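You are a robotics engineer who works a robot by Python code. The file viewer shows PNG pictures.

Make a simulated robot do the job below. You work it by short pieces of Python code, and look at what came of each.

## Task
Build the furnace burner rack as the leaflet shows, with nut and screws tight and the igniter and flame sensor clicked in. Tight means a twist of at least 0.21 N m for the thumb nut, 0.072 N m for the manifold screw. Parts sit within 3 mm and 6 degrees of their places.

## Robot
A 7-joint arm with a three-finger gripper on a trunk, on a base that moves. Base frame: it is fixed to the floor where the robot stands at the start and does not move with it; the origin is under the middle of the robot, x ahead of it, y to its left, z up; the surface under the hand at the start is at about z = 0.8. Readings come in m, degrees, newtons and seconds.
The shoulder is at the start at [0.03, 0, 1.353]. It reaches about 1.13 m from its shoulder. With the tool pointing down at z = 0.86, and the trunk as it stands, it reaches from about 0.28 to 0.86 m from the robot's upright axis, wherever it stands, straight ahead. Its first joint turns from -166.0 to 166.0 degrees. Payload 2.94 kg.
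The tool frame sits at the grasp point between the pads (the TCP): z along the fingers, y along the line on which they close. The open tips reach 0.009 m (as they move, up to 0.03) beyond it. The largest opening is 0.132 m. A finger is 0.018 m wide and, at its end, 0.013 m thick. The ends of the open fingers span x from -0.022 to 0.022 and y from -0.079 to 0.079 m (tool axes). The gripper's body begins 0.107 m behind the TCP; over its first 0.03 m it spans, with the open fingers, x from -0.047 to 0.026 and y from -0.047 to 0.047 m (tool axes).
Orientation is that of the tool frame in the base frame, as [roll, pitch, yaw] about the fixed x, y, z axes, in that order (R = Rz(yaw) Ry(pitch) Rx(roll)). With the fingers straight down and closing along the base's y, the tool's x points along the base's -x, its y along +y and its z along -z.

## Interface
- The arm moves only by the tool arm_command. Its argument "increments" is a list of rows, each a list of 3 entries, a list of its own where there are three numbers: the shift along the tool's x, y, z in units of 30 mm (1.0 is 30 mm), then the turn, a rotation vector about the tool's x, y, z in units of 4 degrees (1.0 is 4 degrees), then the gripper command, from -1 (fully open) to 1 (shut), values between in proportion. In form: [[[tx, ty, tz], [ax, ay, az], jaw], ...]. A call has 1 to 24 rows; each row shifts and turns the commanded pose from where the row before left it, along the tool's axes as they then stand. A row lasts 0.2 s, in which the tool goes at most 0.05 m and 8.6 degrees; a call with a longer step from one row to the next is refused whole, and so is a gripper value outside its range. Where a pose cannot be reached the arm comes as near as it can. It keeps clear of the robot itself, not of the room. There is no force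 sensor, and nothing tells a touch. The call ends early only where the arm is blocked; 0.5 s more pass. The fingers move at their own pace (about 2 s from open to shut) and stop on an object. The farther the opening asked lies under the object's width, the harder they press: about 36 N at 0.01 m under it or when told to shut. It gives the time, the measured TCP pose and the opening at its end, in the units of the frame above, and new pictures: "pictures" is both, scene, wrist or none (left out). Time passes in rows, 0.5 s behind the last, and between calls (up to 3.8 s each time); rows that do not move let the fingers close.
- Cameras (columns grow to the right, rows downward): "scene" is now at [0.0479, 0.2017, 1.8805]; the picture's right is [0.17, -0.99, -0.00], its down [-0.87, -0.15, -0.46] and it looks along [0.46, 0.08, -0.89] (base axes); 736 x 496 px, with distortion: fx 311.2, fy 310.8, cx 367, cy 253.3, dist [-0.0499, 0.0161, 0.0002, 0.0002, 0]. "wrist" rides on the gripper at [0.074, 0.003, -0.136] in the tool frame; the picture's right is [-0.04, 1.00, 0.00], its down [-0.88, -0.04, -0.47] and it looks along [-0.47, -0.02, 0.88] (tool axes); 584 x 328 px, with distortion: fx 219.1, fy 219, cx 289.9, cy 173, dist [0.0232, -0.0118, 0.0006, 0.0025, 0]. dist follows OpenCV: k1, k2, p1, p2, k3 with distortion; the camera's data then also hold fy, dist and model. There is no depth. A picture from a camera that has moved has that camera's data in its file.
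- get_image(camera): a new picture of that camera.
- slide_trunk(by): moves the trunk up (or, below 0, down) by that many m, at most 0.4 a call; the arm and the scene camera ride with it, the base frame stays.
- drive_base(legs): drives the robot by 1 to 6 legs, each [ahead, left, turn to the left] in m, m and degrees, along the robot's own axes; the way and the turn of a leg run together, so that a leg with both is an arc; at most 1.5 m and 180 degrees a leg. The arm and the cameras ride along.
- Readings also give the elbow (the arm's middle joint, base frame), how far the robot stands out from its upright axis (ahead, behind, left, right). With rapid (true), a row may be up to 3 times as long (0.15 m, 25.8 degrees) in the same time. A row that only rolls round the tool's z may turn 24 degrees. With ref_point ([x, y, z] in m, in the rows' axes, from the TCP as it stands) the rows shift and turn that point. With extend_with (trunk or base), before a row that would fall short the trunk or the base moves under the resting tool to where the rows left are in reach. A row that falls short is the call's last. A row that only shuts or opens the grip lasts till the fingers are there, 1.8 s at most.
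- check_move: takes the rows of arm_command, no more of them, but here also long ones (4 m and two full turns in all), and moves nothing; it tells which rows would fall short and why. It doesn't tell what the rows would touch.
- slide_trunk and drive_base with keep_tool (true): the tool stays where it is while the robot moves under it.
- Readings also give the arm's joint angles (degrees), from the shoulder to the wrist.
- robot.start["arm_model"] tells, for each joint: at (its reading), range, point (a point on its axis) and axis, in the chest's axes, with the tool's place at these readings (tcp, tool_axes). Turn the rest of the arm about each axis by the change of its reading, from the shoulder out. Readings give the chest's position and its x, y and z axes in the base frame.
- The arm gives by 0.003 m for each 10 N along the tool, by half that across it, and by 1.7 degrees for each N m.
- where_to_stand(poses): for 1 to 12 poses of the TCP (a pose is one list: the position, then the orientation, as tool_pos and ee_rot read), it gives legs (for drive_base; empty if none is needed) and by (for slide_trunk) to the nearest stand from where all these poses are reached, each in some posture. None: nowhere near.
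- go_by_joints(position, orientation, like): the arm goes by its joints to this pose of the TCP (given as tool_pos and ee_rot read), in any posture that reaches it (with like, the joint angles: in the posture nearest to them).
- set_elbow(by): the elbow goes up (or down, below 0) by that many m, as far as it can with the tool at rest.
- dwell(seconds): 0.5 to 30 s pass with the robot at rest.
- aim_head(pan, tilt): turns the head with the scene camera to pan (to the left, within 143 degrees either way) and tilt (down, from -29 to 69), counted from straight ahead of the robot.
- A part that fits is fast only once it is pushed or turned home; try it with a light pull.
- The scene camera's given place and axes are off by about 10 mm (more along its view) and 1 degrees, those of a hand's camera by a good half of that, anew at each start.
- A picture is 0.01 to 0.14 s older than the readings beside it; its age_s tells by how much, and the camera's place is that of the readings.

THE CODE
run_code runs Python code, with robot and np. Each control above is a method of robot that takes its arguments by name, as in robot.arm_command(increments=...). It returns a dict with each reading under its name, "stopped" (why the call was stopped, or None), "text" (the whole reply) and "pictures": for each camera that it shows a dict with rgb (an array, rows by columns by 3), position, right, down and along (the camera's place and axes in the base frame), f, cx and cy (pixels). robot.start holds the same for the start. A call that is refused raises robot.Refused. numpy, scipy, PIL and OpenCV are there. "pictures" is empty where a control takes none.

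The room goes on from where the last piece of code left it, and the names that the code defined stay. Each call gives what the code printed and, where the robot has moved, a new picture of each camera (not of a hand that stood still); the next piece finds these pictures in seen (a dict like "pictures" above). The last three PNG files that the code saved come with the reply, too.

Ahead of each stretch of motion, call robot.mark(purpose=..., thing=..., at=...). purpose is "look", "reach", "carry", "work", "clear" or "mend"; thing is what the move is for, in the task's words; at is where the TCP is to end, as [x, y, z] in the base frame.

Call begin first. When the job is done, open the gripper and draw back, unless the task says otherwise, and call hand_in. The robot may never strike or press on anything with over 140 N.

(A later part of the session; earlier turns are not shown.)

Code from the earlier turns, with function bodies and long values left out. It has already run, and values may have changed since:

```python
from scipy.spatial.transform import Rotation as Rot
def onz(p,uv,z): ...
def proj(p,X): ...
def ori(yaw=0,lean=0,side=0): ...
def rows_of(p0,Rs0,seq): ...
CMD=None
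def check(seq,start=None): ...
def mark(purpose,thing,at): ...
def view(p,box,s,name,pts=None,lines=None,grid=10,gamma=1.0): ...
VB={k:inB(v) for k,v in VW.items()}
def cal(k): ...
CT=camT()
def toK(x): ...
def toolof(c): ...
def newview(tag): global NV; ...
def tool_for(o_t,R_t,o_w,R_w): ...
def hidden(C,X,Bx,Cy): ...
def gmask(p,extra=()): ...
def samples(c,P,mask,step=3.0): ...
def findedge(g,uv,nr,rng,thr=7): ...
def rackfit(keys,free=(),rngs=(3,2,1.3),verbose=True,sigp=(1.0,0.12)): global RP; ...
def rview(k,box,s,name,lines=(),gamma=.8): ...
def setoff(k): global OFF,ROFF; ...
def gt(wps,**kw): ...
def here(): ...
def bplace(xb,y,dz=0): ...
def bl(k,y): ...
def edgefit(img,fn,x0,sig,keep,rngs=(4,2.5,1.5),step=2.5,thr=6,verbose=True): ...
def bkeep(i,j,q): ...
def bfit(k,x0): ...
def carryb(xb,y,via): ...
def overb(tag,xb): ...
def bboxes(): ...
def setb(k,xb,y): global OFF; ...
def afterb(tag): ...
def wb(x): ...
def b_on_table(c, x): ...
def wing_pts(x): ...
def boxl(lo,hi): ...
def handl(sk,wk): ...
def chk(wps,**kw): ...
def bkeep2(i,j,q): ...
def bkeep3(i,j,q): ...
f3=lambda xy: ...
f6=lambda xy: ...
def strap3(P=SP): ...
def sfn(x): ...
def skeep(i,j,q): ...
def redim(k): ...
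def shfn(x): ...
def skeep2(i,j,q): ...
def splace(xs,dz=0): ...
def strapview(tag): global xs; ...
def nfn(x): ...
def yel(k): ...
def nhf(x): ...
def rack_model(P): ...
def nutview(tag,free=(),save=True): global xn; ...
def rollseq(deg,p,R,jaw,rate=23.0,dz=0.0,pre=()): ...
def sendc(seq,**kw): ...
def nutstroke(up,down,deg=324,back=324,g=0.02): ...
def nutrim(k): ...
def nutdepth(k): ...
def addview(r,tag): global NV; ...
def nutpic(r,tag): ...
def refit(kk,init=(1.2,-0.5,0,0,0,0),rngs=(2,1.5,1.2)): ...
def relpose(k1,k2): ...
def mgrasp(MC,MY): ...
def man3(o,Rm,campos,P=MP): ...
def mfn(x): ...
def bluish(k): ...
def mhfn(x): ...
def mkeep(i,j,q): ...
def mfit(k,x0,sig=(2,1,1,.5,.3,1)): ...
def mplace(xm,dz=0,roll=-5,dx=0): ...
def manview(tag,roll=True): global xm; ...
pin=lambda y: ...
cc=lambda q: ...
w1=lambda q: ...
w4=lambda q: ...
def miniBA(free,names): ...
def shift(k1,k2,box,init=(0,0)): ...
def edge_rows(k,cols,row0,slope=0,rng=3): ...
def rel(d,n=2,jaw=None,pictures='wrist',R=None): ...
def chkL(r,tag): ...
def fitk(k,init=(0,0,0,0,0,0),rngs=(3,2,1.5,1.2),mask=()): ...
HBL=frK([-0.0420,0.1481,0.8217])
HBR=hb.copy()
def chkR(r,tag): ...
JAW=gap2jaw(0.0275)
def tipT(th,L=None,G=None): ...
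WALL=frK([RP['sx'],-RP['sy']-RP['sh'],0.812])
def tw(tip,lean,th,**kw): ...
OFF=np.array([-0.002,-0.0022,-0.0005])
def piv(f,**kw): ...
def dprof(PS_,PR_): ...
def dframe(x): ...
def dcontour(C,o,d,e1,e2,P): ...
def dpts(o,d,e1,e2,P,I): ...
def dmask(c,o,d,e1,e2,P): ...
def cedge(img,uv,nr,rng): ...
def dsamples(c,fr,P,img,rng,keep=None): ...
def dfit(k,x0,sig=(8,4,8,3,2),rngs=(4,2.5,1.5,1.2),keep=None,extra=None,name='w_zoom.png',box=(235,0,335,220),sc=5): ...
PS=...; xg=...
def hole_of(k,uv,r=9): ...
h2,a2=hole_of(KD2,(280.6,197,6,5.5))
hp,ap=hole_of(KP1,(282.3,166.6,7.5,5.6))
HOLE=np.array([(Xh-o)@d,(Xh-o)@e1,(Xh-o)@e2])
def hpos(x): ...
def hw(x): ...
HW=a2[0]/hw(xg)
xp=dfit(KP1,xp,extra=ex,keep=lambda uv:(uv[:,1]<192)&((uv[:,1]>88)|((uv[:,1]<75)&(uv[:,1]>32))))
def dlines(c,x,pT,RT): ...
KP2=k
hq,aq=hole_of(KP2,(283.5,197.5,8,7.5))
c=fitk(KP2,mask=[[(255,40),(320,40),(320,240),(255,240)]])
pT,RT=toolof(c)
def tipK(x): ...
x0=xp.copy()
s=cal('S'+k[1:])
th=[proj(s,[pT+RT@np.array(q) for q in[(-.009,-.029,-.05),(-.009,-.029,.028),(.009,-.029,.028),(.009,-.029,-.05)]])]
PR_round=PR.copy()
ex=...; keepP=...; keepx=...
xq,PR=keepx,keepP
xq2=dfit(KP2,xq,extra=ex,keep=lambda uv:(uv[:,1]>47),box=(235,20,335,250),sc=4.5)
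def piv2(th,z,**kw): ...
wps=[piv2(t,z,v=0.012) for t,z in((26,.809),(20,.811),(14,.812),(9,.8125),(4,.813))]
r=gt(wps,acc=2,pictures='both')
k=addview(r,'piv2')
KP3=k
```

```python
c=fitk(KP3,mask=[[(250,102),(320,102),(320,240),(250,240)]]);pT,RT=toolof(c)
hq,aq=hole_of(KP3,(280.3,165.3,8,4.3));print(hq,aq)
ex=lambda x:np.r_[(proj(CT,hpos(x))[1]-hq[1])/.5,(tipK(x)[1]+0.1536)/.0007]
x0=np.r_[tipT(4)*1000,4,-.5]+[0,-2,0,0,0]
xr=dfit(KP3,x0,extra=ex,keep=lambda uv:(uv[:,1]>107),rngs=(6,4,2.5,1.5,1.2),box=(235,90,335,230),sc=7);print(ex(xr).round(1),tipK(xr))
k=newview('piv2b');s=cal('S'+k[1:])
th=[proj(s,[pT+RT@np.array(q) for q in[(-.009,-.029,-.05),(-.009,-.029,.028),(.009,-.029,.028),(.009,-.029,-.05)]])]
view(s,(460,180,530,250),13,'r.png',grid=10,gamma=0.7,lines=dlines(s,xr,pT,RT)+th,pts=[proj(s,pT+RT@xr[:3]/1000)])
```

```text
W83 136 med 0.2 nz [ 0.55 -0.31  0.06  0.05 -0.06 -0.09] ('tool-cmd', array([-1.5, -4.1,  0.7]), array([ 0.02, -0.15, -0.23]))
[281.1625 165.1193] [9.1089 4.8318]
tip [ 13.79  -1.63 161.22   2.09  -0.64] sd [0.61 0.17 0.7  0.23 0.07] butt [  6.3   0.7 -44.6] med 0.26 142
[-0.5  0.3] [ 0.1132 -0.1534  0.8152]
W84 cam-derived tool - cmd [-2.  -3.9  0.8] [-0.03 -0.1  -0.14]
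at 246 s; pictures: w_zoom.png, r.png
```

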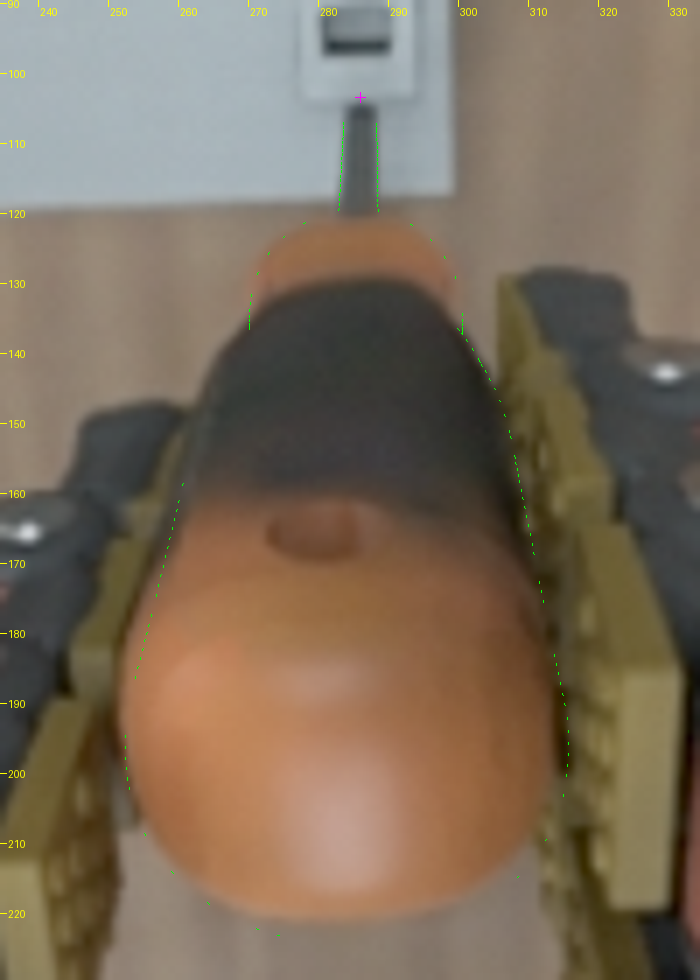

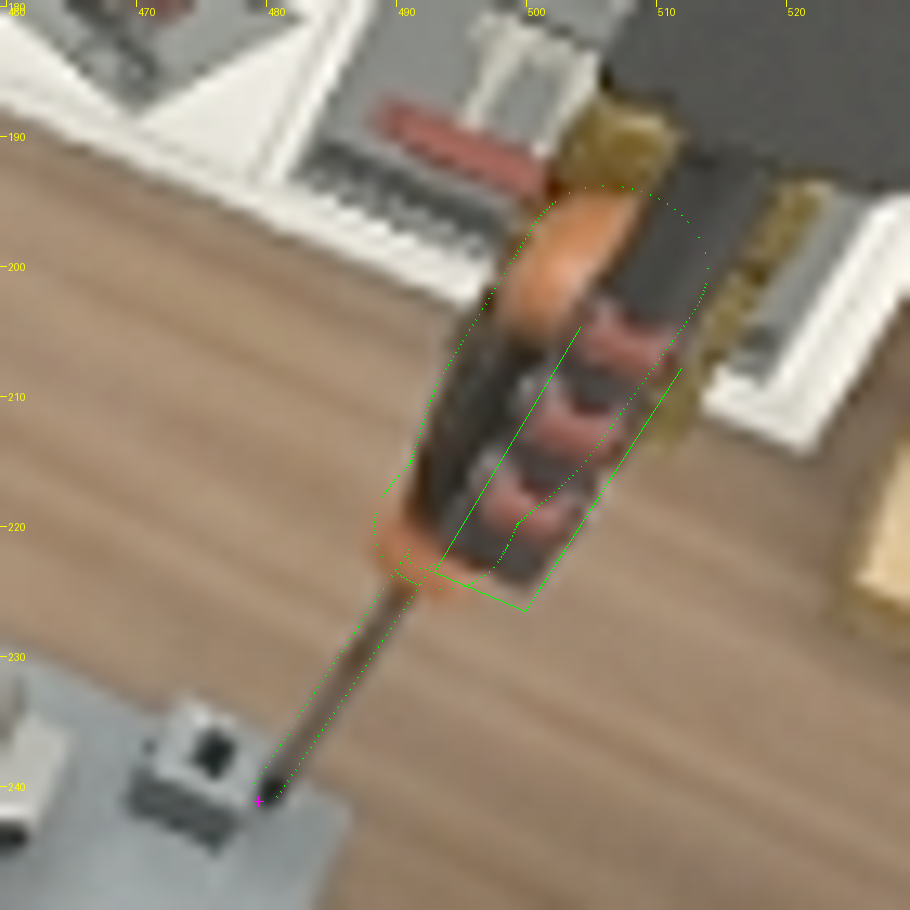

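```python
P0=CMD[0].copy();Rv=ori(-90.28,0)
p1=P0+np.array([0,0.0079,0.0]);p2=p1+np.array([0,-0.004,0.004])
mark('work','screwdriver',p2)
Rm=ori(-90.28,0.95)
r=sendc([((P0+p1)/2,Rm,JAW),(p1,Rv,JAW),(p1,Rv,JAW),(p1,Rv,JAW),(p2,Rv,JAW),(p2,Rv,1.0)],pictures='wrist')
k=addview(r,'piv3');KP4=k
c=fitk(k,mask=[[(250,112),(320,112),(320,240),(250,240)]]);pT,RT=toolof(c)
view(VB[k],(235,90,335,230),7,'r.png',grid=10,gamma=0.7,pts=[proj(CT,[0,0,.1615])])
x0=np.array([0,-1.5,161.5,-3,-.6])
xs=dfit(k,x0,sig=(8,4,1,3,2),keep=lambda uv:(uv[:,1]>114),rngs=(4,2.5,1.5,1.2),box=(235,90,335,230),sc=7);print(tipK(xs))
```

```text
t=247.9 p=[0.6242 0.2821 0.9802] yaw=-90.4 lean=0.2 side=-0.1 gap=0.0311 J=[5.8, -1.7, 32.0, 97.3, -0.2, 52.4, 104.6] stop=None err_mm=[-1.6 -0.6  0.2] err_deg=[-0.2   0.1  -0.12]
W85 160 med 0.31 nz [ 0.02 -1.31  0.24 -0.   -0.08  0.05] ('tool-cmd', array([-1.4, -2.2,  0.1]), array([-0.19, -0.01, -0.06]))
tip [ -3.    -1.93 160.99  -4.55  -0.67] sd [0.83 0.19 0.47 0.32 0.07] butt [ 13.3   0.5 -44.3] med 0.33 141
[ 0.1125 -0.1596  0.8191]
at 248 s; pictures: scene, wrist, r.png, w_zoom.png
```

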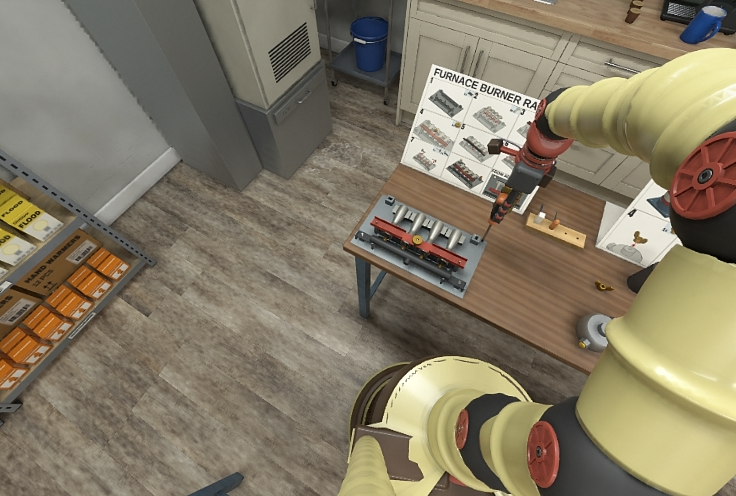

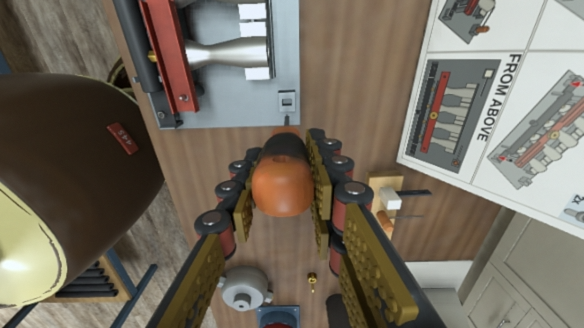

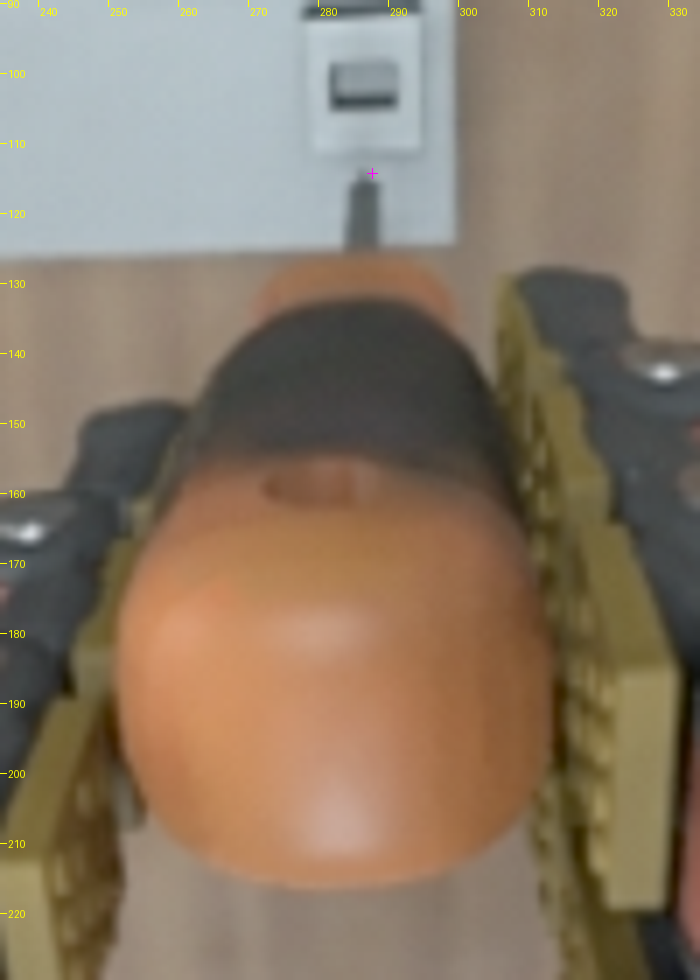

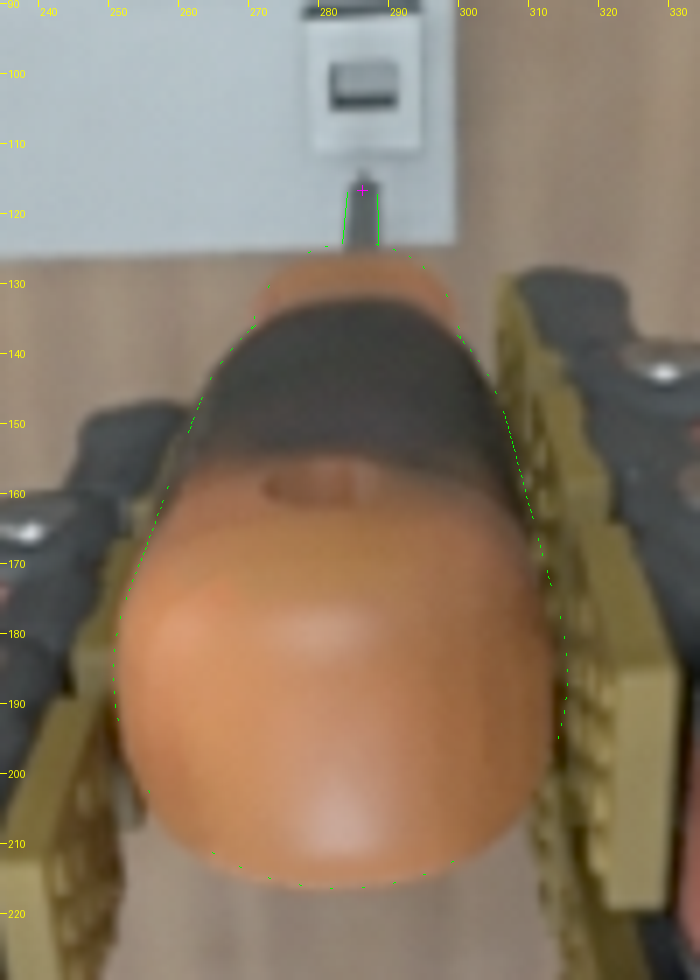

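```python
TIPD=np.array([-0.0018,-0.0015,0.161]);AXD=dframe([0,0,0,-4.2,-0.6])[1]
def Rcomp(frac):
    a=np.array([0,0,1.])*(1-frac)+AXD*frac;a/=np.linalg.norm(a);v=np.cross(a,[0,0,1.]);return Rot.from_rotvec(v/np.linalg.norm(v)*np.arcsin(np.linalg.norm(v))).as_matrix() if frac else np.eye(3)
FR=0.6
def dpose(tip,yaw,frac=None,jaw=1.0):
    R=ori(yaw)@Rcomp(FR if frac is None else frac);return (np.array(tip)-R@TIPD-OFF,R,jaw)
def ease(n):
    w=np.r_[.4,.85,np.ones(n-4),.85,.4] if n>4 else np.ones(n);return np.cumsum(w)/w.sum()
OFF=np.array([-0.0016,-0.002,0.0004])
t0=CMD[0]+OFF+CMD[1]@TIPD;print(t0)
SR=np.array([HBR[0],HBR[1],0.8328]);SL=np.array([HBL[0],HBL[1],0.8328])
n=15;e=ease(n);YAW=178.
pts=np.array([t0,t0+[-0.006,-0.004,0.03],[0.55,0.275,0.872],SR+[0.012,-0.004,0.034],SR+[0,0,0.02],SR+[0,0,0.008]]);tt=np.array([0,.17,.5,.76,.9,1])
seq=[dpose([np.interp(f,tt,pts[:,i]) for i in range(3)],-90.28+(YAW+90.28)*f,FR*min(1,f*2)) for f in e]
print(check(seq,(CMD[0],CMD[1]))['text'])
st=[dpose(SR,YAW-315*f) for f in ease(16)]
print(check([seq[4],seq[9],seq[-1]]+st,(CMD[0],CMD[1]))['text'])
rows=rows_of(CMD[0],CMD[1],seq);print(np.round([[np.linalg.norm(r[0])*30,np.linalg.norm(r[1])*4] for r in rows],1).T)
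```

```text
[0.6227 0.2789 0.8194]
every row is in reach
every row is in reach
every row is in reach
every row is in reach
[[ 5.5 11.6 13.5 14.8 15.  15.2 15.7 18.6 21.9 22.  21.8 10.8 10.1  7.7  3.6]
 [ 8.  16.9 19.9 19.9 19.9 19.9 19.9 19.9 19.9 19.9 19.9 19.9 19.9 16.9  7.9]]
at 248 s; pictures: scene, wrist
```

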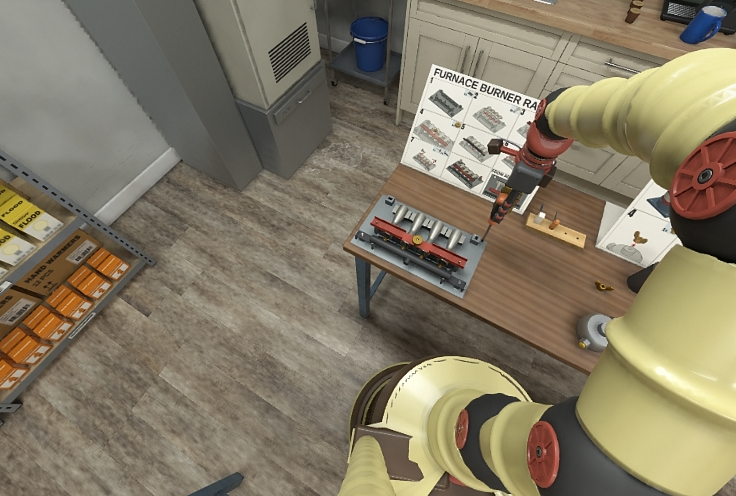

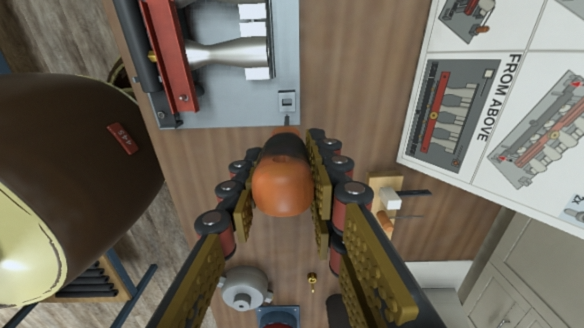

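```python
mark('carry','screwdriver',seq[-1][0]+OFF)
r=sendc(seq,rapid=True,pictures='wrist')
k=addview(r,'drvR');KR1=k
DM=[[(250,110),(320,110),(320,240),(250,240)]]
c=fitk(k,mask=DM);pT,RT=toolof(c);print('tip-screw',((pT+RT@TIPD-SR)*1000).round(2))
view(c,(262,90,312,135),20,'w_zoom.png',grid=5,gamma=0.6,pts=[proj(c,SR),proj(CT,TIPD)])
view(c,(262,90,312,135),20,'w_zoom2.png',grid=5,gamma=0.6)
```

```text
t=251.3 p=[0.4622 0.29   1.0006] yaw=177.7 lean=-2.3 side=0.8 gap=0.0311 J=[-3.4, -23.1, 31.9, 119.8, -2.1, 49.6, -153.1] stop=None err_mm=[-2.3 -1.1 -0.7] err_deg=[-0.43  0.24 -0.33]
W86 220 med 0.13 nz [ 1.29 -1.73 -0.06 -0.05 -0.09 -0.09] ('tool-cmd', array([-1.9, -2.4, -1.1]), array([-0.38,  0.11, -0.37]))
tip-screw [-0.62 -1.54  6.47]
at 251 s; pictures: scene, wrist, w_zoom.png, w_zoom2.png
```

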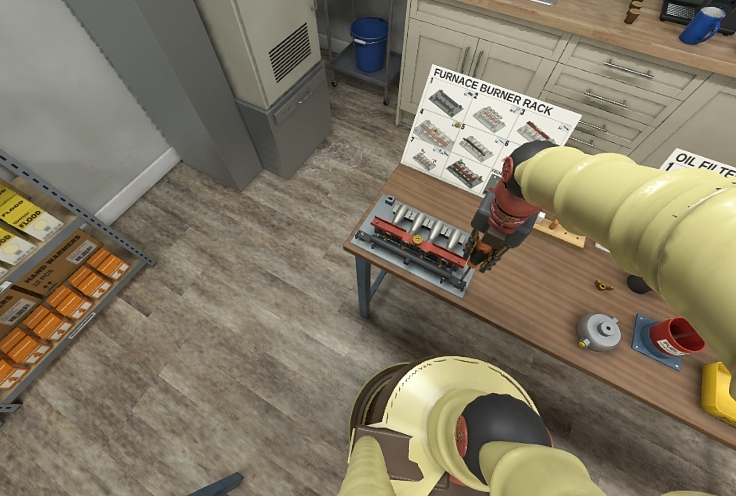

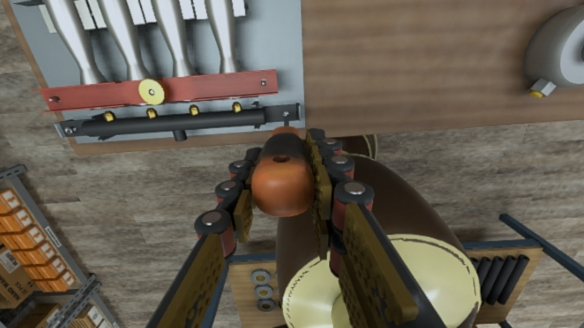

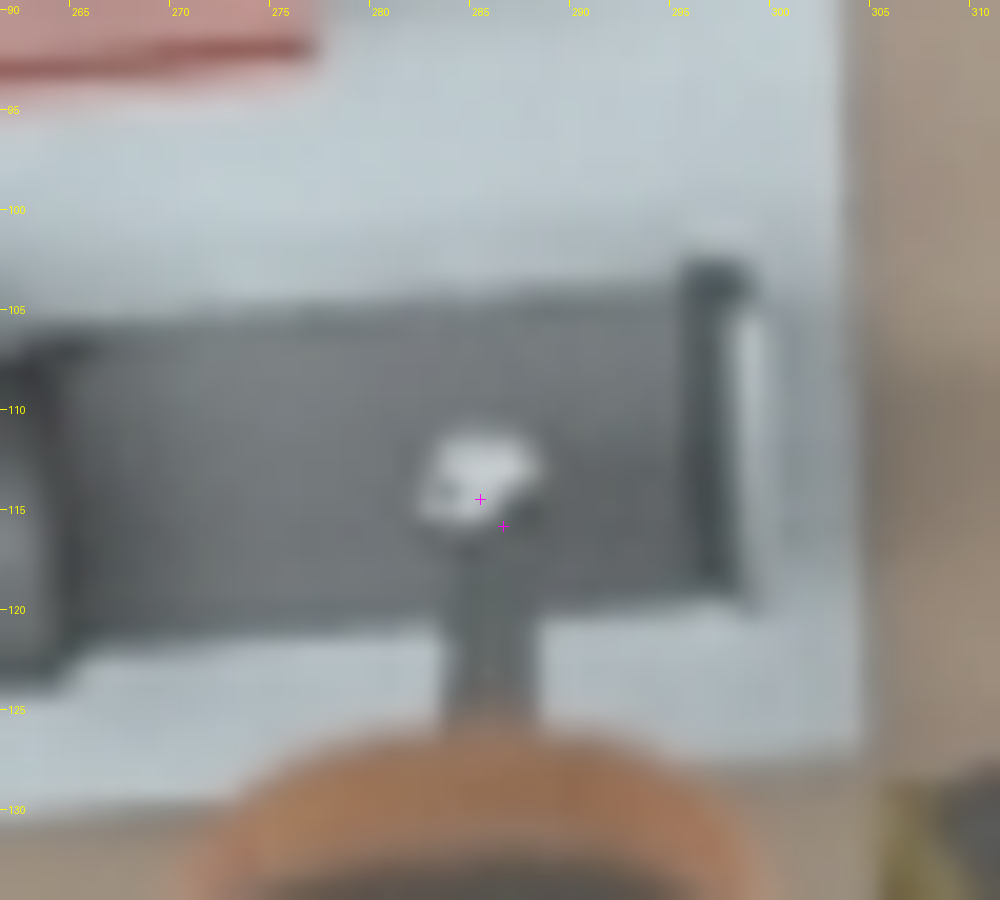

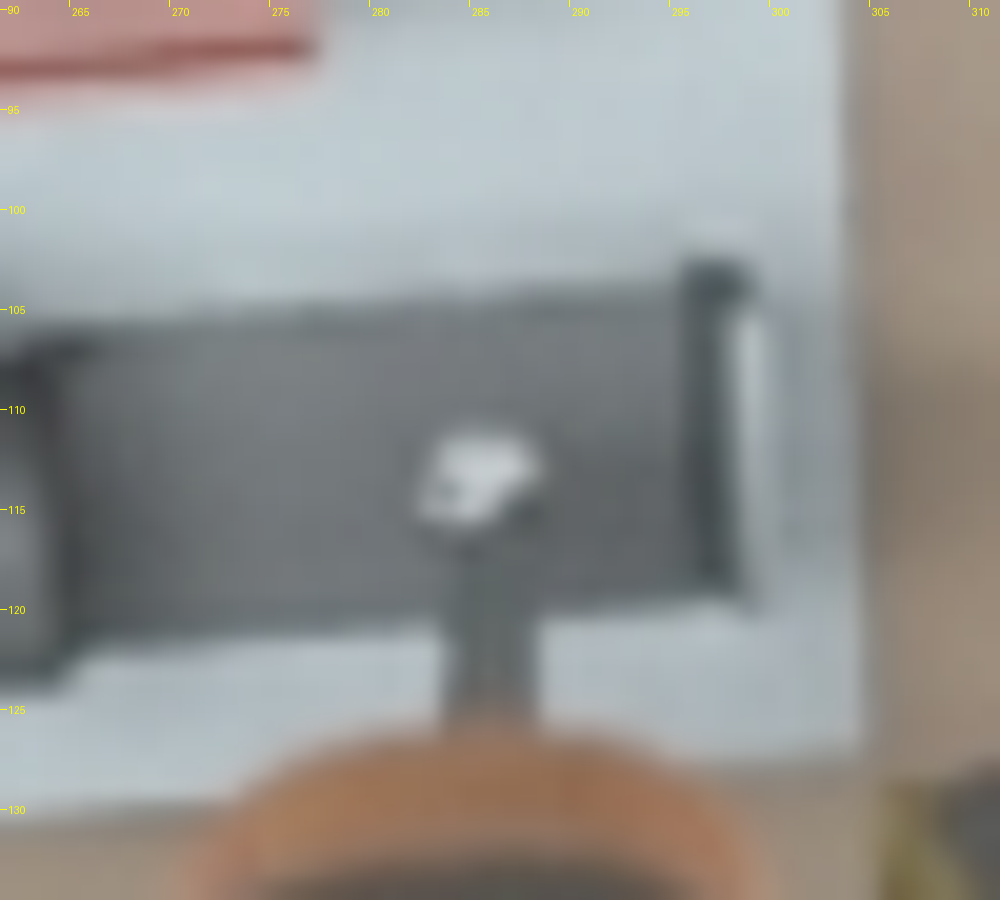

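```python
pT,RT=toolof(cal(KR1));ERR=(pT+RT@TIPD)-(CMD[0]+CMD[1]@TIPD);print('true tip - cmd tip',ERR*1000)
OFF=ERR.copy()
mark('work','manifold screw',SR+[0,0,0.157])
seq=[dpose(SR+[0,0,z/1000],YAW) for z in(4,1,-2,-4)]
r=sendc(seq,pictures='wrist')
def dcheck(r,tag,S,pic=True):
    k=addview(r,tag);c=fitk(k,mask=DM);pT,RT=toolof(c);t=pT+RT@TIPD;tc=CMD[0]+CMD[1]@TIPD+OFF
    print(tag,'tip-screw',((t-S)*1000).round(2),'tip-cmd',((t-tc)*1000).round(2),'rot err z',np.degrees(Rot.from_matrix(RT@CMD[1].T).as_rotvec())[2].round(2))
    if pic:view(c,(262,95,312,135),16,'w_zoom.png',grid=5,gamma=0.6,pts=[proj(c,S)])
    return k
k=dcheck(r,'seat0',SR)
```

```text
true tip - cmd tip [-2.2209 -3.5445 -1.1315]
t=252.3 p=[0.4637 0.2927 0.9963] yaw=178.1 lean=-2.5 side=0.8 gap=0.0311 J=[-3.5, -22.7, 32.3, 119.7, -2.2, 48.7, -153.3] stop=None err_mm=[-1.5  0.1  5.4] err_deg=[-0.44  0.03  0.07]
W87 222 med 0.13 nz [ 0.37 -2.42  0.04 -0.09 -0.04 -0.03] ('tool-cmd', array([-1.2, -2.5,  5. ]), array([-0.35, -0.04,  0.08]))
seat0 tip-screw [1.07 0.06 2.11] tip-cmd [1.07 0.06 6.11] rot err z 0.08
at 252 s; pictures: scene, wrist, w_zoom.png
```

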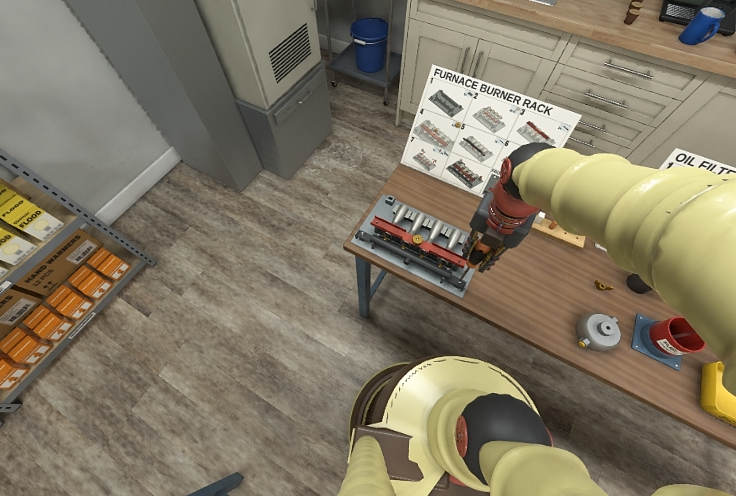

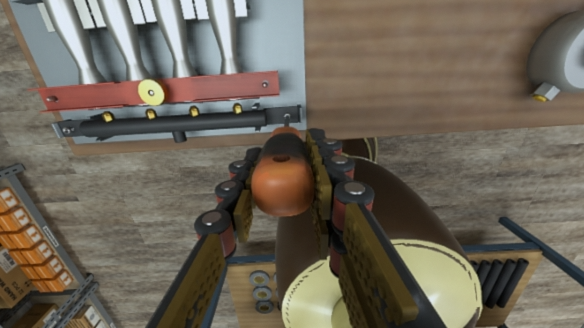

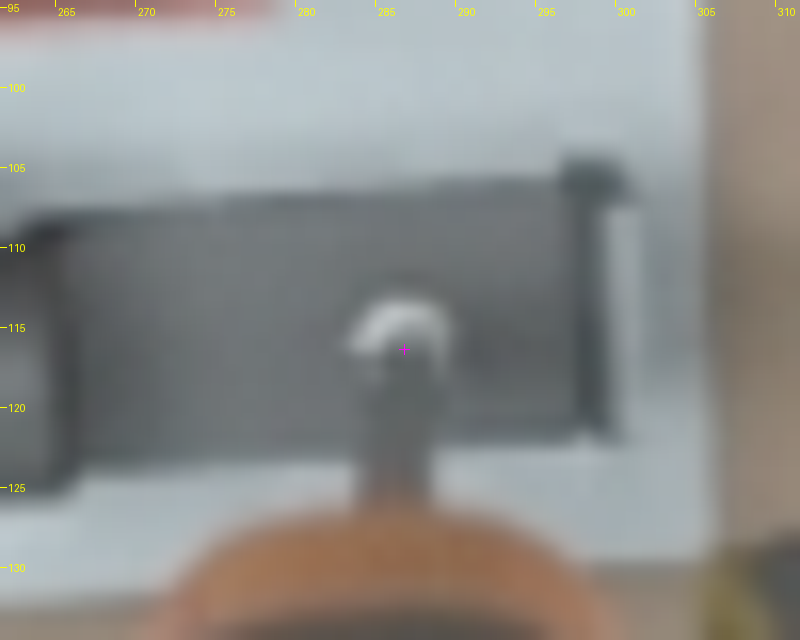

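```python
print(shift(KR1,k,(262,150,305,222)))
KR2=k
TIPD=np.array([-0.0023,-0.0015,0.1633])
OFF=OFF+np.array([0.0003,0.0002,0])
zc=(CMD[0]+CMD[1]@TIPD+OFF-SR)*1000;print('cmd tip rel screw',zc)
def stroke(S,y0,y1,z0,z1,rate=21):
    n=max(int(np.ceil(abs(y1-y0)/rate+1.5)),2);e=ease(n)
    return [dpose(S+[0,0,(z0+(z1-z0)*f)/1000],y0+(y1-y0)*f) for f in e]
seq=stroke(SR,178,48,-4.7,-4.9,rate=18);YAW=48
r=sendc(seq,rapid=True,pictures='wrist')
k=dcheck(r,'turn1',SR);print(shift(KR1,k,(262,150,305,222)))
```

```text
(array([ 0.01, -0.27], dtype=float32), 0.995)
cmd tip rel screw [-0.0987  0.1994 -6.3197]
t=254.4 p=[0.4717 0.2936 0.9943] yaw=47.7 lean=-3.0 side=0.2 gap=0.0311 J=[-3.0, -18.6, 32.3, 115.6, -1.3, 53.4, -24.1] stop=None err_mm=[-1.3 -3.1  2. ] err_deg=[-0.46  0.2  -0.3 ]
W88 118 med 0.06 nz [-0.18  0.43  1.14  0.09  0.03  0.09] ('tool-cmd', array([-1.5, -2. ,  2.1]), array([-0.55,  0.25, -0.21]))
turn1 tip-screw [-0.35 -0.22 -1.66] tip-cmd [-0.35 -0.22  3.24] rot err z -0.21
(array([ 2.13, -7.33], dtype=float32), 0.634)
at 254 s; pictures: scene, wrist, w_zoom.png
```

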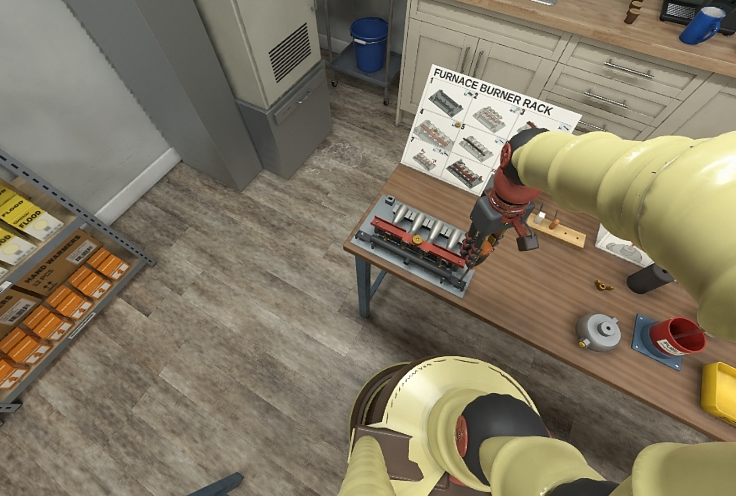

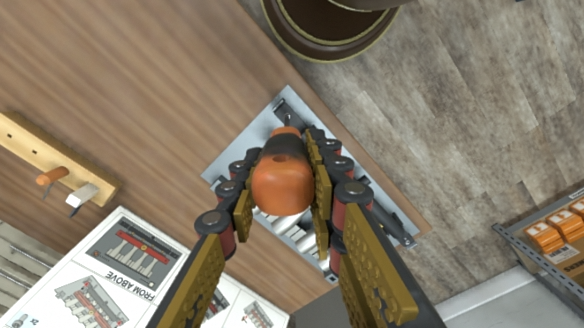

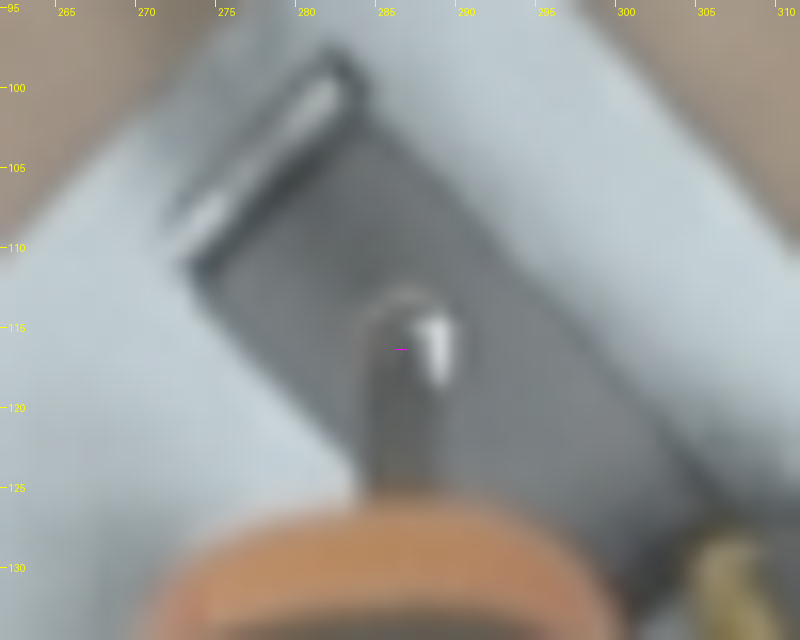

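```python
seq=stroke(SR,48,-130,-4.9,-5.3,rate=20);YAW=-130
r=sendc(seq,rapid=True,pictures='wrist')
k=dcheck(r,'turn2',SR)
def hand_state(k):
    h,a=hole_of(k,(279.5,159,7,3));g=VB[k]['rgb'].astype(float)
    q,ok,_=cedge(g,np.array([[283,216.],[286,132.3],[286,126]]),np.tile([0,1.],(3,1)),3);return h.round(2),q[:,1].round(2)
for kk in (KP4,KR1,KR2,k):print(hand_state(kk))
```

```text
t=257.1 p=[0.4676 0.288  0.9944] yaw=-130.2 lean=-2.2 side=-0.1 gap=0.0311 J=[-0.4, -21.8, 31.3, 120.1, 1.7, 48.3, 149.4] stop=None err_mm=[ 0.2 -0.7  2.5] err_deg=[ 0.05  0.56 -0.19]
W89 116 med 0.07 nz [ 1.64 -0.75 -1.31 -0.04 -0.09 -0.01] ('tool-cmd', array([ 0.3, -2.8,  1.8]), array([ 0.07,  0.47, -0.24]))
turn2 tip-screw [ 0.9   0.7  -2.39] tip-cmd [0.9  0.7  2.91] rot err z -0.24
(array([279.68, 158.53]), array([216.5 , 132.24, 125.51]))
(array([280.2 , 159.61]), array([216.51, 132.44, 125.47]))
(array([280.83, 157.95]), array([215.5 , 132.51, 126.5 ]))
(array([278.91, 157.91]), array([215.55, 132.51, 126.42]))
at 257 s; pictures: scene, wrist, w_zoom.png
```

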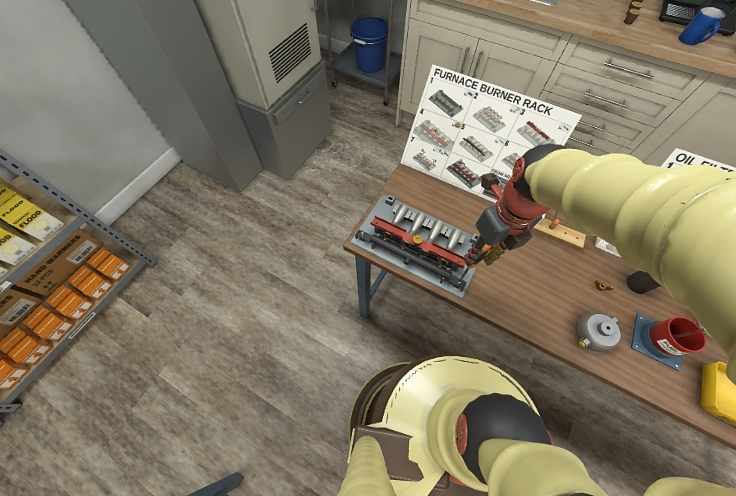

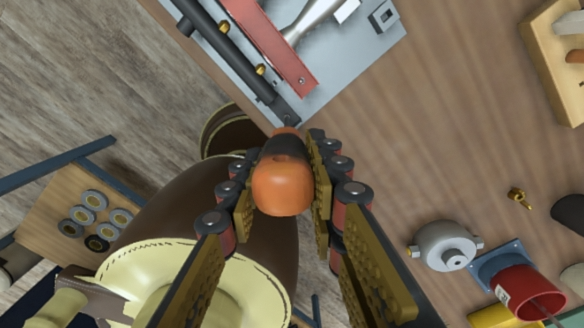

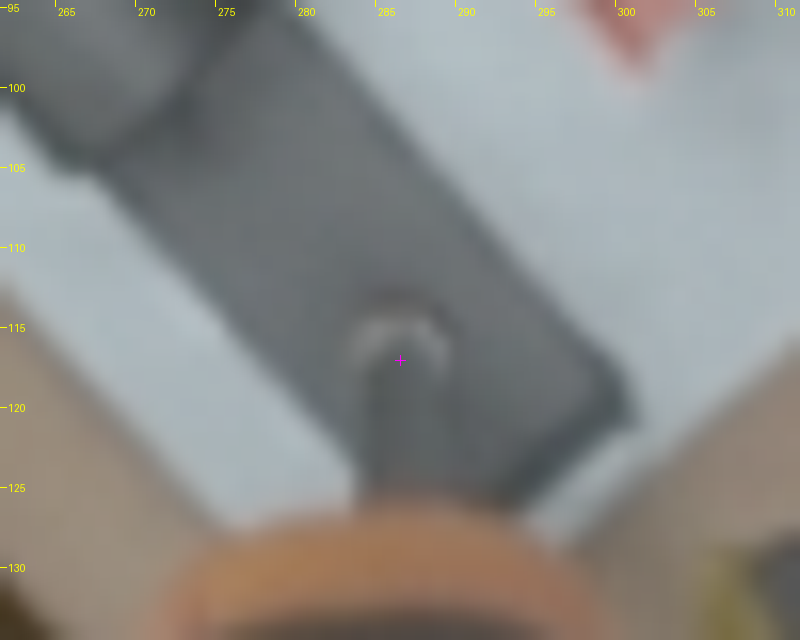

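```python
def retarget(newtip):
    global TIPD
    TIPD=np.array(newtip)
def unwind(S,y0,y1,zs,zh):
    seq=[dpose(S+[0,0,(zs+(zh-zs)*f)/1000],y0) for f in(.55,1)]
    return seq+stroke(S,y0,y1,zh,zh,rate=23)
TIPD=np.array([-0.0028,-0.0015,0.1633])
seq=unwind(SR,-130,145,-5.3,3.0);YAW=145
r=sendc(seq,rapid=True,pictures='wrist')
k=dcheck(r,'back1',SR);print(hand_state(k))
view(VB[k],(272,103,302,130),26,'w_zoom2.png',grid=5,gamma=0.6,pts=[proj(CT,TIPD)])
```

```text
t=260.6 p=[0.4653 0.2939 1.0011] yaw=144.6 lean=-2.7 side=0.8 gap=0.0311 J=[-4.5, -20.8, 30.2, 119.6, -3.5, 50.3, -118.0] stop=None err_mm=[-1.  -1.   0.9] err_deg=[-0.46  0.11 -0.43]
W90 264 med 0.11 nz [ 0.03 -1.79  0.78 -0.06 -0.05 -0.  ] ('tool-cmd', array([-1.8, -2.6,  0.3]), array([-0.49, -0.04, -0.41]))
back1 tip-screw [ 0.24 -0.65  4.42] tip-cmd [ 0.24 -0.65  1.42] rot err z -0.41
(array([   304.77, -10721.54]), array([215.44, 132.56, 125.61]))
at 261 s; pictures: scene, wrist, w_zoom.png, w_zoom2.png
```

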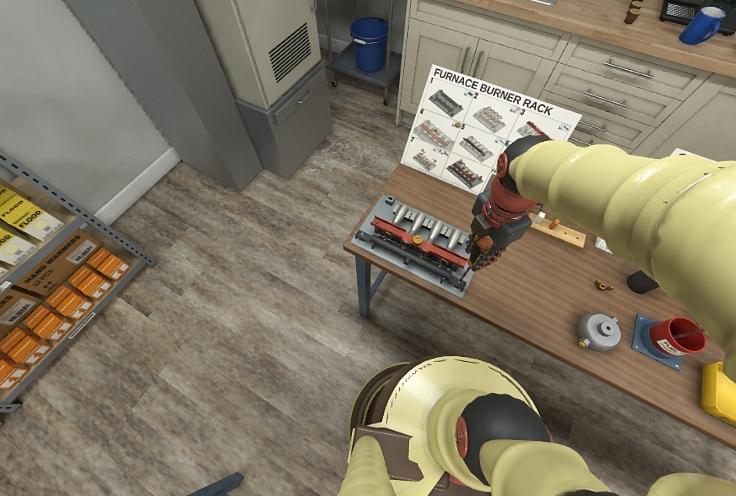

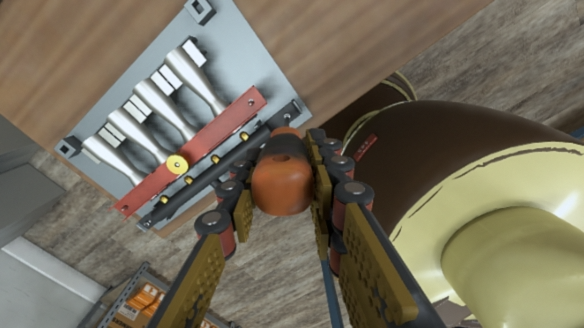

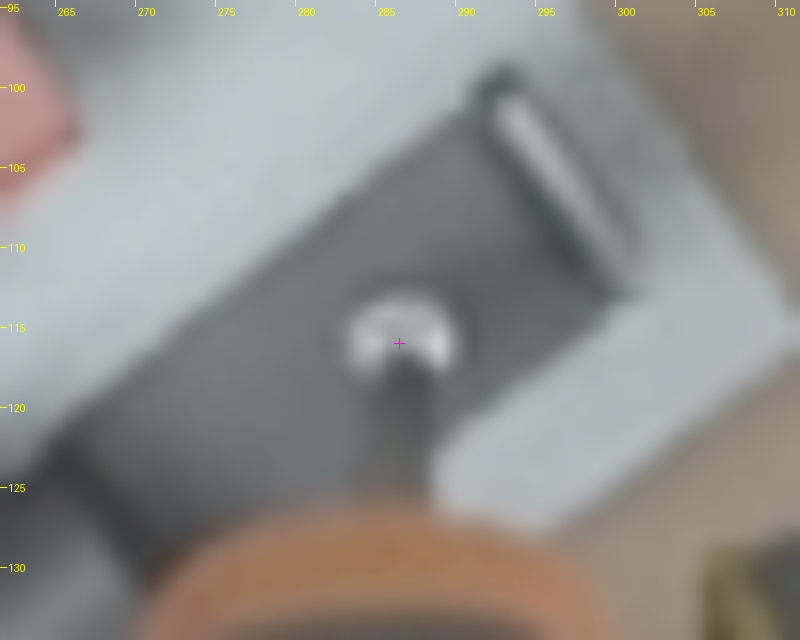

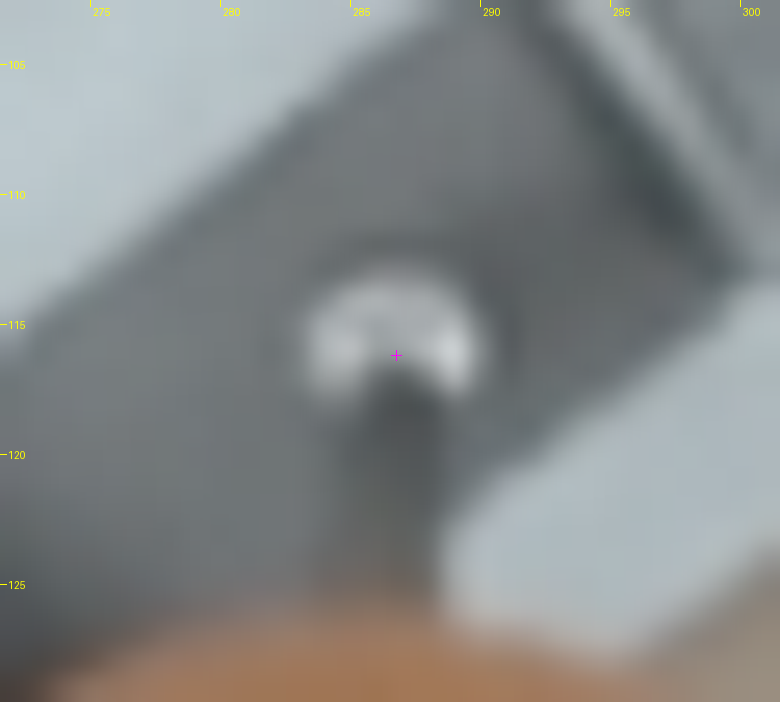

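```python
print(onz(CT,[(286.9,117.6)],.1633)*1000)
TIPD=np.array([-0.0041,-0.0013,0.1633]);AXD=dframe([0,0,0,-5.0,-0.6])[1];FR=0.9
OFF=OFF+np.array([0.0001,-0.0004,0])
def seat(S,y,zh,zs): return [dpose(S+[0,0,(zh+(zs-zh)*f)/1000],y) for f in(.1,.45,.8,1)]
r=sendc(seat(SR,145,3.0,-5.6),pictures='wrist');k=dcheck(r,'seat1',SR,pic=False)
view(VB[k],(272,103,302,130),20,'w_zoom2.png',grid=5,gamma=0.6,pts=[proj(CT,TIPD)])
c=cal(k);pT,RT=toolof(c);e=(pT+RT@TIPD-SR)*1000
if np.hypot(*e[:2])<1.5:
    r=sendc(stroke(SR,145,-130,-5.6,-6.6,rate=20),rapid=True,pictures='wrist');YAW=-130
    k=dcheck(r,'turn3',SR);print(hand_state(k)[1])
```

```text
[ -4.6518  -1.3849 163.3   ]
t=261.7 p=[0.4615 0.2958 0.9947] yaw=144.9 lean=-4.6 side=1.0 gap=0.0311 J=[-6.6, -21.4, 30.8, 120.5, -5.9, 48.6, -114.6] stop=None err_mm=[-1.5 -2.5  3.2] err_deg=[-0.43  0.18 -0.16]
W91 264 med 0.11 nz [-1.1  -2.23 -0.45 -0.08  0.01 -0.02] ('tool-cmd', array([-2. , -2.5,  2.8]), array([-0.44,  0.02, -0.07]))
seat1 tip-screw [-0.18  0.03 -1.61] tip-cmd [-0.18  0.03  3.99] rot err z -0.07
t=265.2 p=[0.4621 0.2856 0.9941] yaw=-129.9 lean=-3.9 side=0.5 gap=0.0311 J=[-0.1, -22.5, 30.0, 122.7, 2.2, 46.1, 148.5] stop=None err_mm=[-2.2 -1.   3.6] err_deg=[-0.43  0.42  0.08]
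W92 127 med 0.09 nz [ 1.55 -0.26  0.27 -0.   -0.08  0.06] ('tool-cmd', array([-0.7, -2.6,  2.5]), array([-0.39,  0.33, -0.03]))
turn3 tip-screw [ 0.21  0.   -3.07] tip-cmd [0.21 0.   3.53] rot err z -0.03
[215.54 132.54 126.49]
at 265 s; pictures: scene, wrist, w_zoom2.png, w_zoom.png
```

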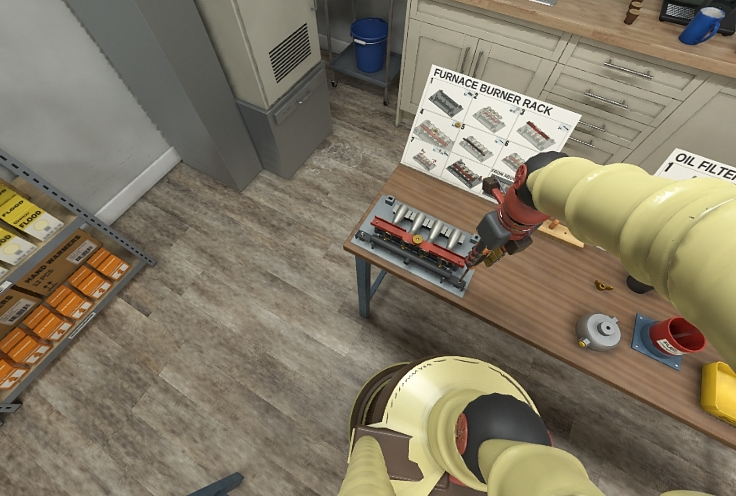

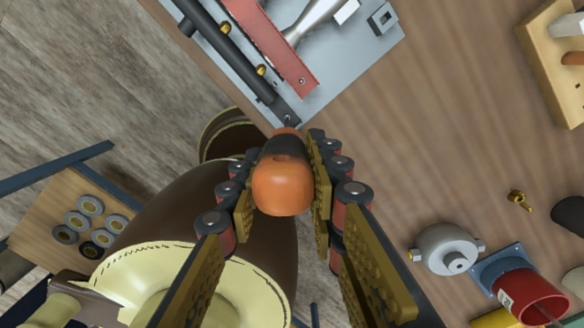

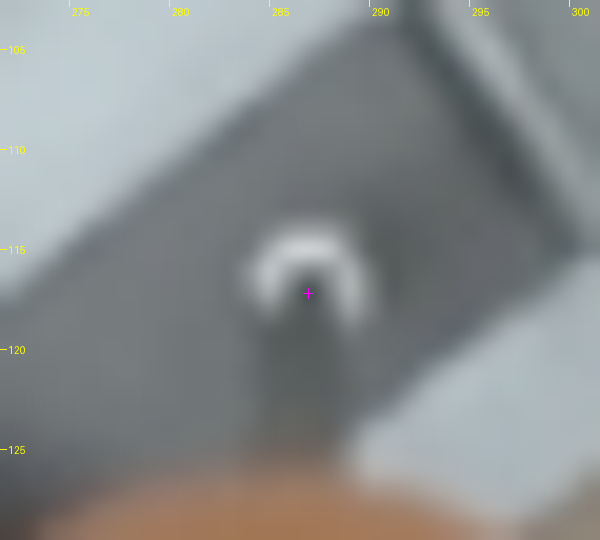

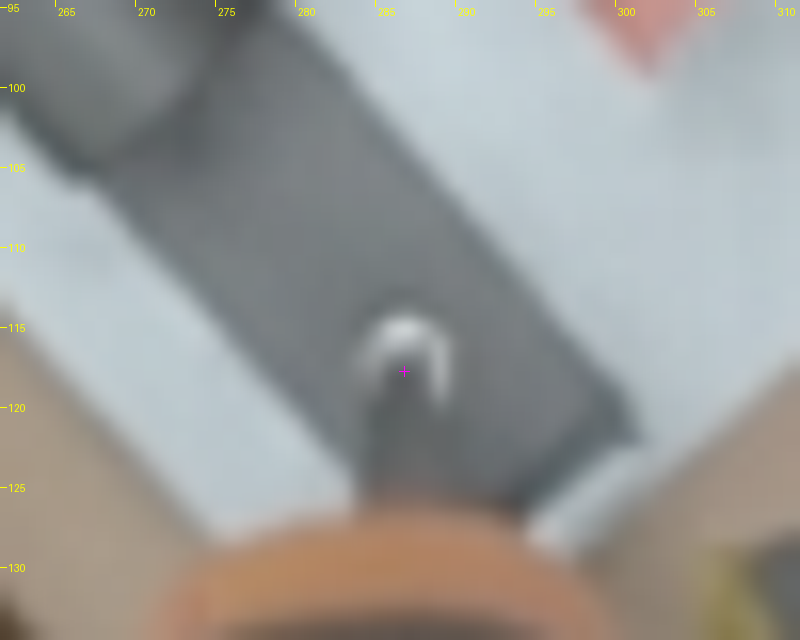

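```python
def rewind(S,y0,y1,zs,zh,zs2):
    n=int(np.ceil(abs(y1-y0)/23+1.5));e=ease(n)
    seq=[dpose(S+[0,0,(zs+(zh-zs)*f)/1000],y0) for f in(.5,.95)]
    seq+=[dpose(S+[0,0,zh/1000],y0+(y1-y0)*f) for f in e]
    return seq+[dpose(S+[0,0,(zh+(zs2-zh)*f)/1000],y1) for f in(.2,.65,1)]
def holecol(k):
    a=VB[k]['rgb'].astype(float)[157:161,262:298];v=(a[...,0]+a[...,1]).mean(0);from scipy.ndimage import gaussian_filter1d
    g=gaussian_filter1d(v,.8,order=1);i=np.argmin(g[3:18])+3;j=np.argmax(g[18:33])+18
    f=lambda i:i+.5*(g[i-1]-g[i+1])/(g[i-1]-2*g[i]+g[i+1]);return round(262+f(i),2),round(262+f(j),2)
print([holecol(kk) for kk in(KP4,KR1,KR2,'W88','W89','W90','W91','W92')])
r=sendc(rewind(SR,-130,144,-6.6,1.5,-6.2),rapid=True,pictures='wrist');k=dcheck(r,'seat2',SR,pic=False)
c=cal(k);pT,RT=toolof(c);e=(pT+RT@TIPD-SR)*1000
view(VB[k],(272,103,302,130),20,'w_zoom2.png',grid=5,gamma=0.6,pts=[proj(CT,TIPD)])
if np.hypot(*e[:2])<1.3:
    r=sendc(stroke(SR,144,-130,-6.2,-7.2,rate=20),rapid=True,pictures='wrist');YAW=-130
    k=dcheck(r,'turn4',SR);print(hand_state(k)[1],holecol(k))
```

```text
[(np.float64(272.09), np.float64(285.03)), (np.float64(272.61), np.float64(289.0)), (np.float64(272.52), np.float64(289.28)), (np.float64(272.44), np.float64(285.02)), (np.float64(272.2), np.float64(284.83)), (np.float64(272.18), np.float64(289.08)), (np.float64(272.17), np.float64(289.06)), (np.float64(272.27), np.float64(284.78))]
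t=269.2 p=[0.4618 0.2966 0.9929] yaw=143.8 lean=-4.9 side=0.8 gap=0.0311 J=[-6.7, -20.6, 29.7, 121.2, -6.2, 48.2, -113.1] stop=None err_mm=[-1.4 -1.9  2. ] err_deg=[-0.44 -0.17 -0.24]
W93 261 med 0.11 nz [-1.11 -0.99  0.18 -0.02  0.03  0.08] ('tool-cmd', array([-1.9, -2.9,  2.4]), array([-0.49, -0.27, -0.27]))
seat2 tip-screw [ 0.68 -0.6  -2.63] tip-cmd [ 0.68 -0.6   3.57] rot err z -0.27
t=272.8 p=[0.4637 0.2851 0.9921] yaw=-129.8 lean=-3.7 side=0.6 gap=0.0311 J=[-0.1, -21.6, 29.0, 123.1, 2.1, 46.0, 148.4] stop=None err_mm=[-0.6 -1.6  2.2] err_deg=[-0.65  0.47  0.17]
W94 127 med 0.09 nz [ 1.04 -1.09  0.24 -0.05 -0.03  0.04] ('tool-cmd', array([-0.2, -2.4,  2.4]), array([-0.5 ,  0.43,  0.17]))
turn4 tip-screw [ 0.42 -0.05 -3.75] tip-cmd [ 0.42 -0.05  3.45] rot err z 0.17
[215.61 132.58 126.52] (np.float64(272.3), np.float64(284.88))
at 273 s; pictures: scene, wrist, w_zoom2.png, w_zoom.png
```

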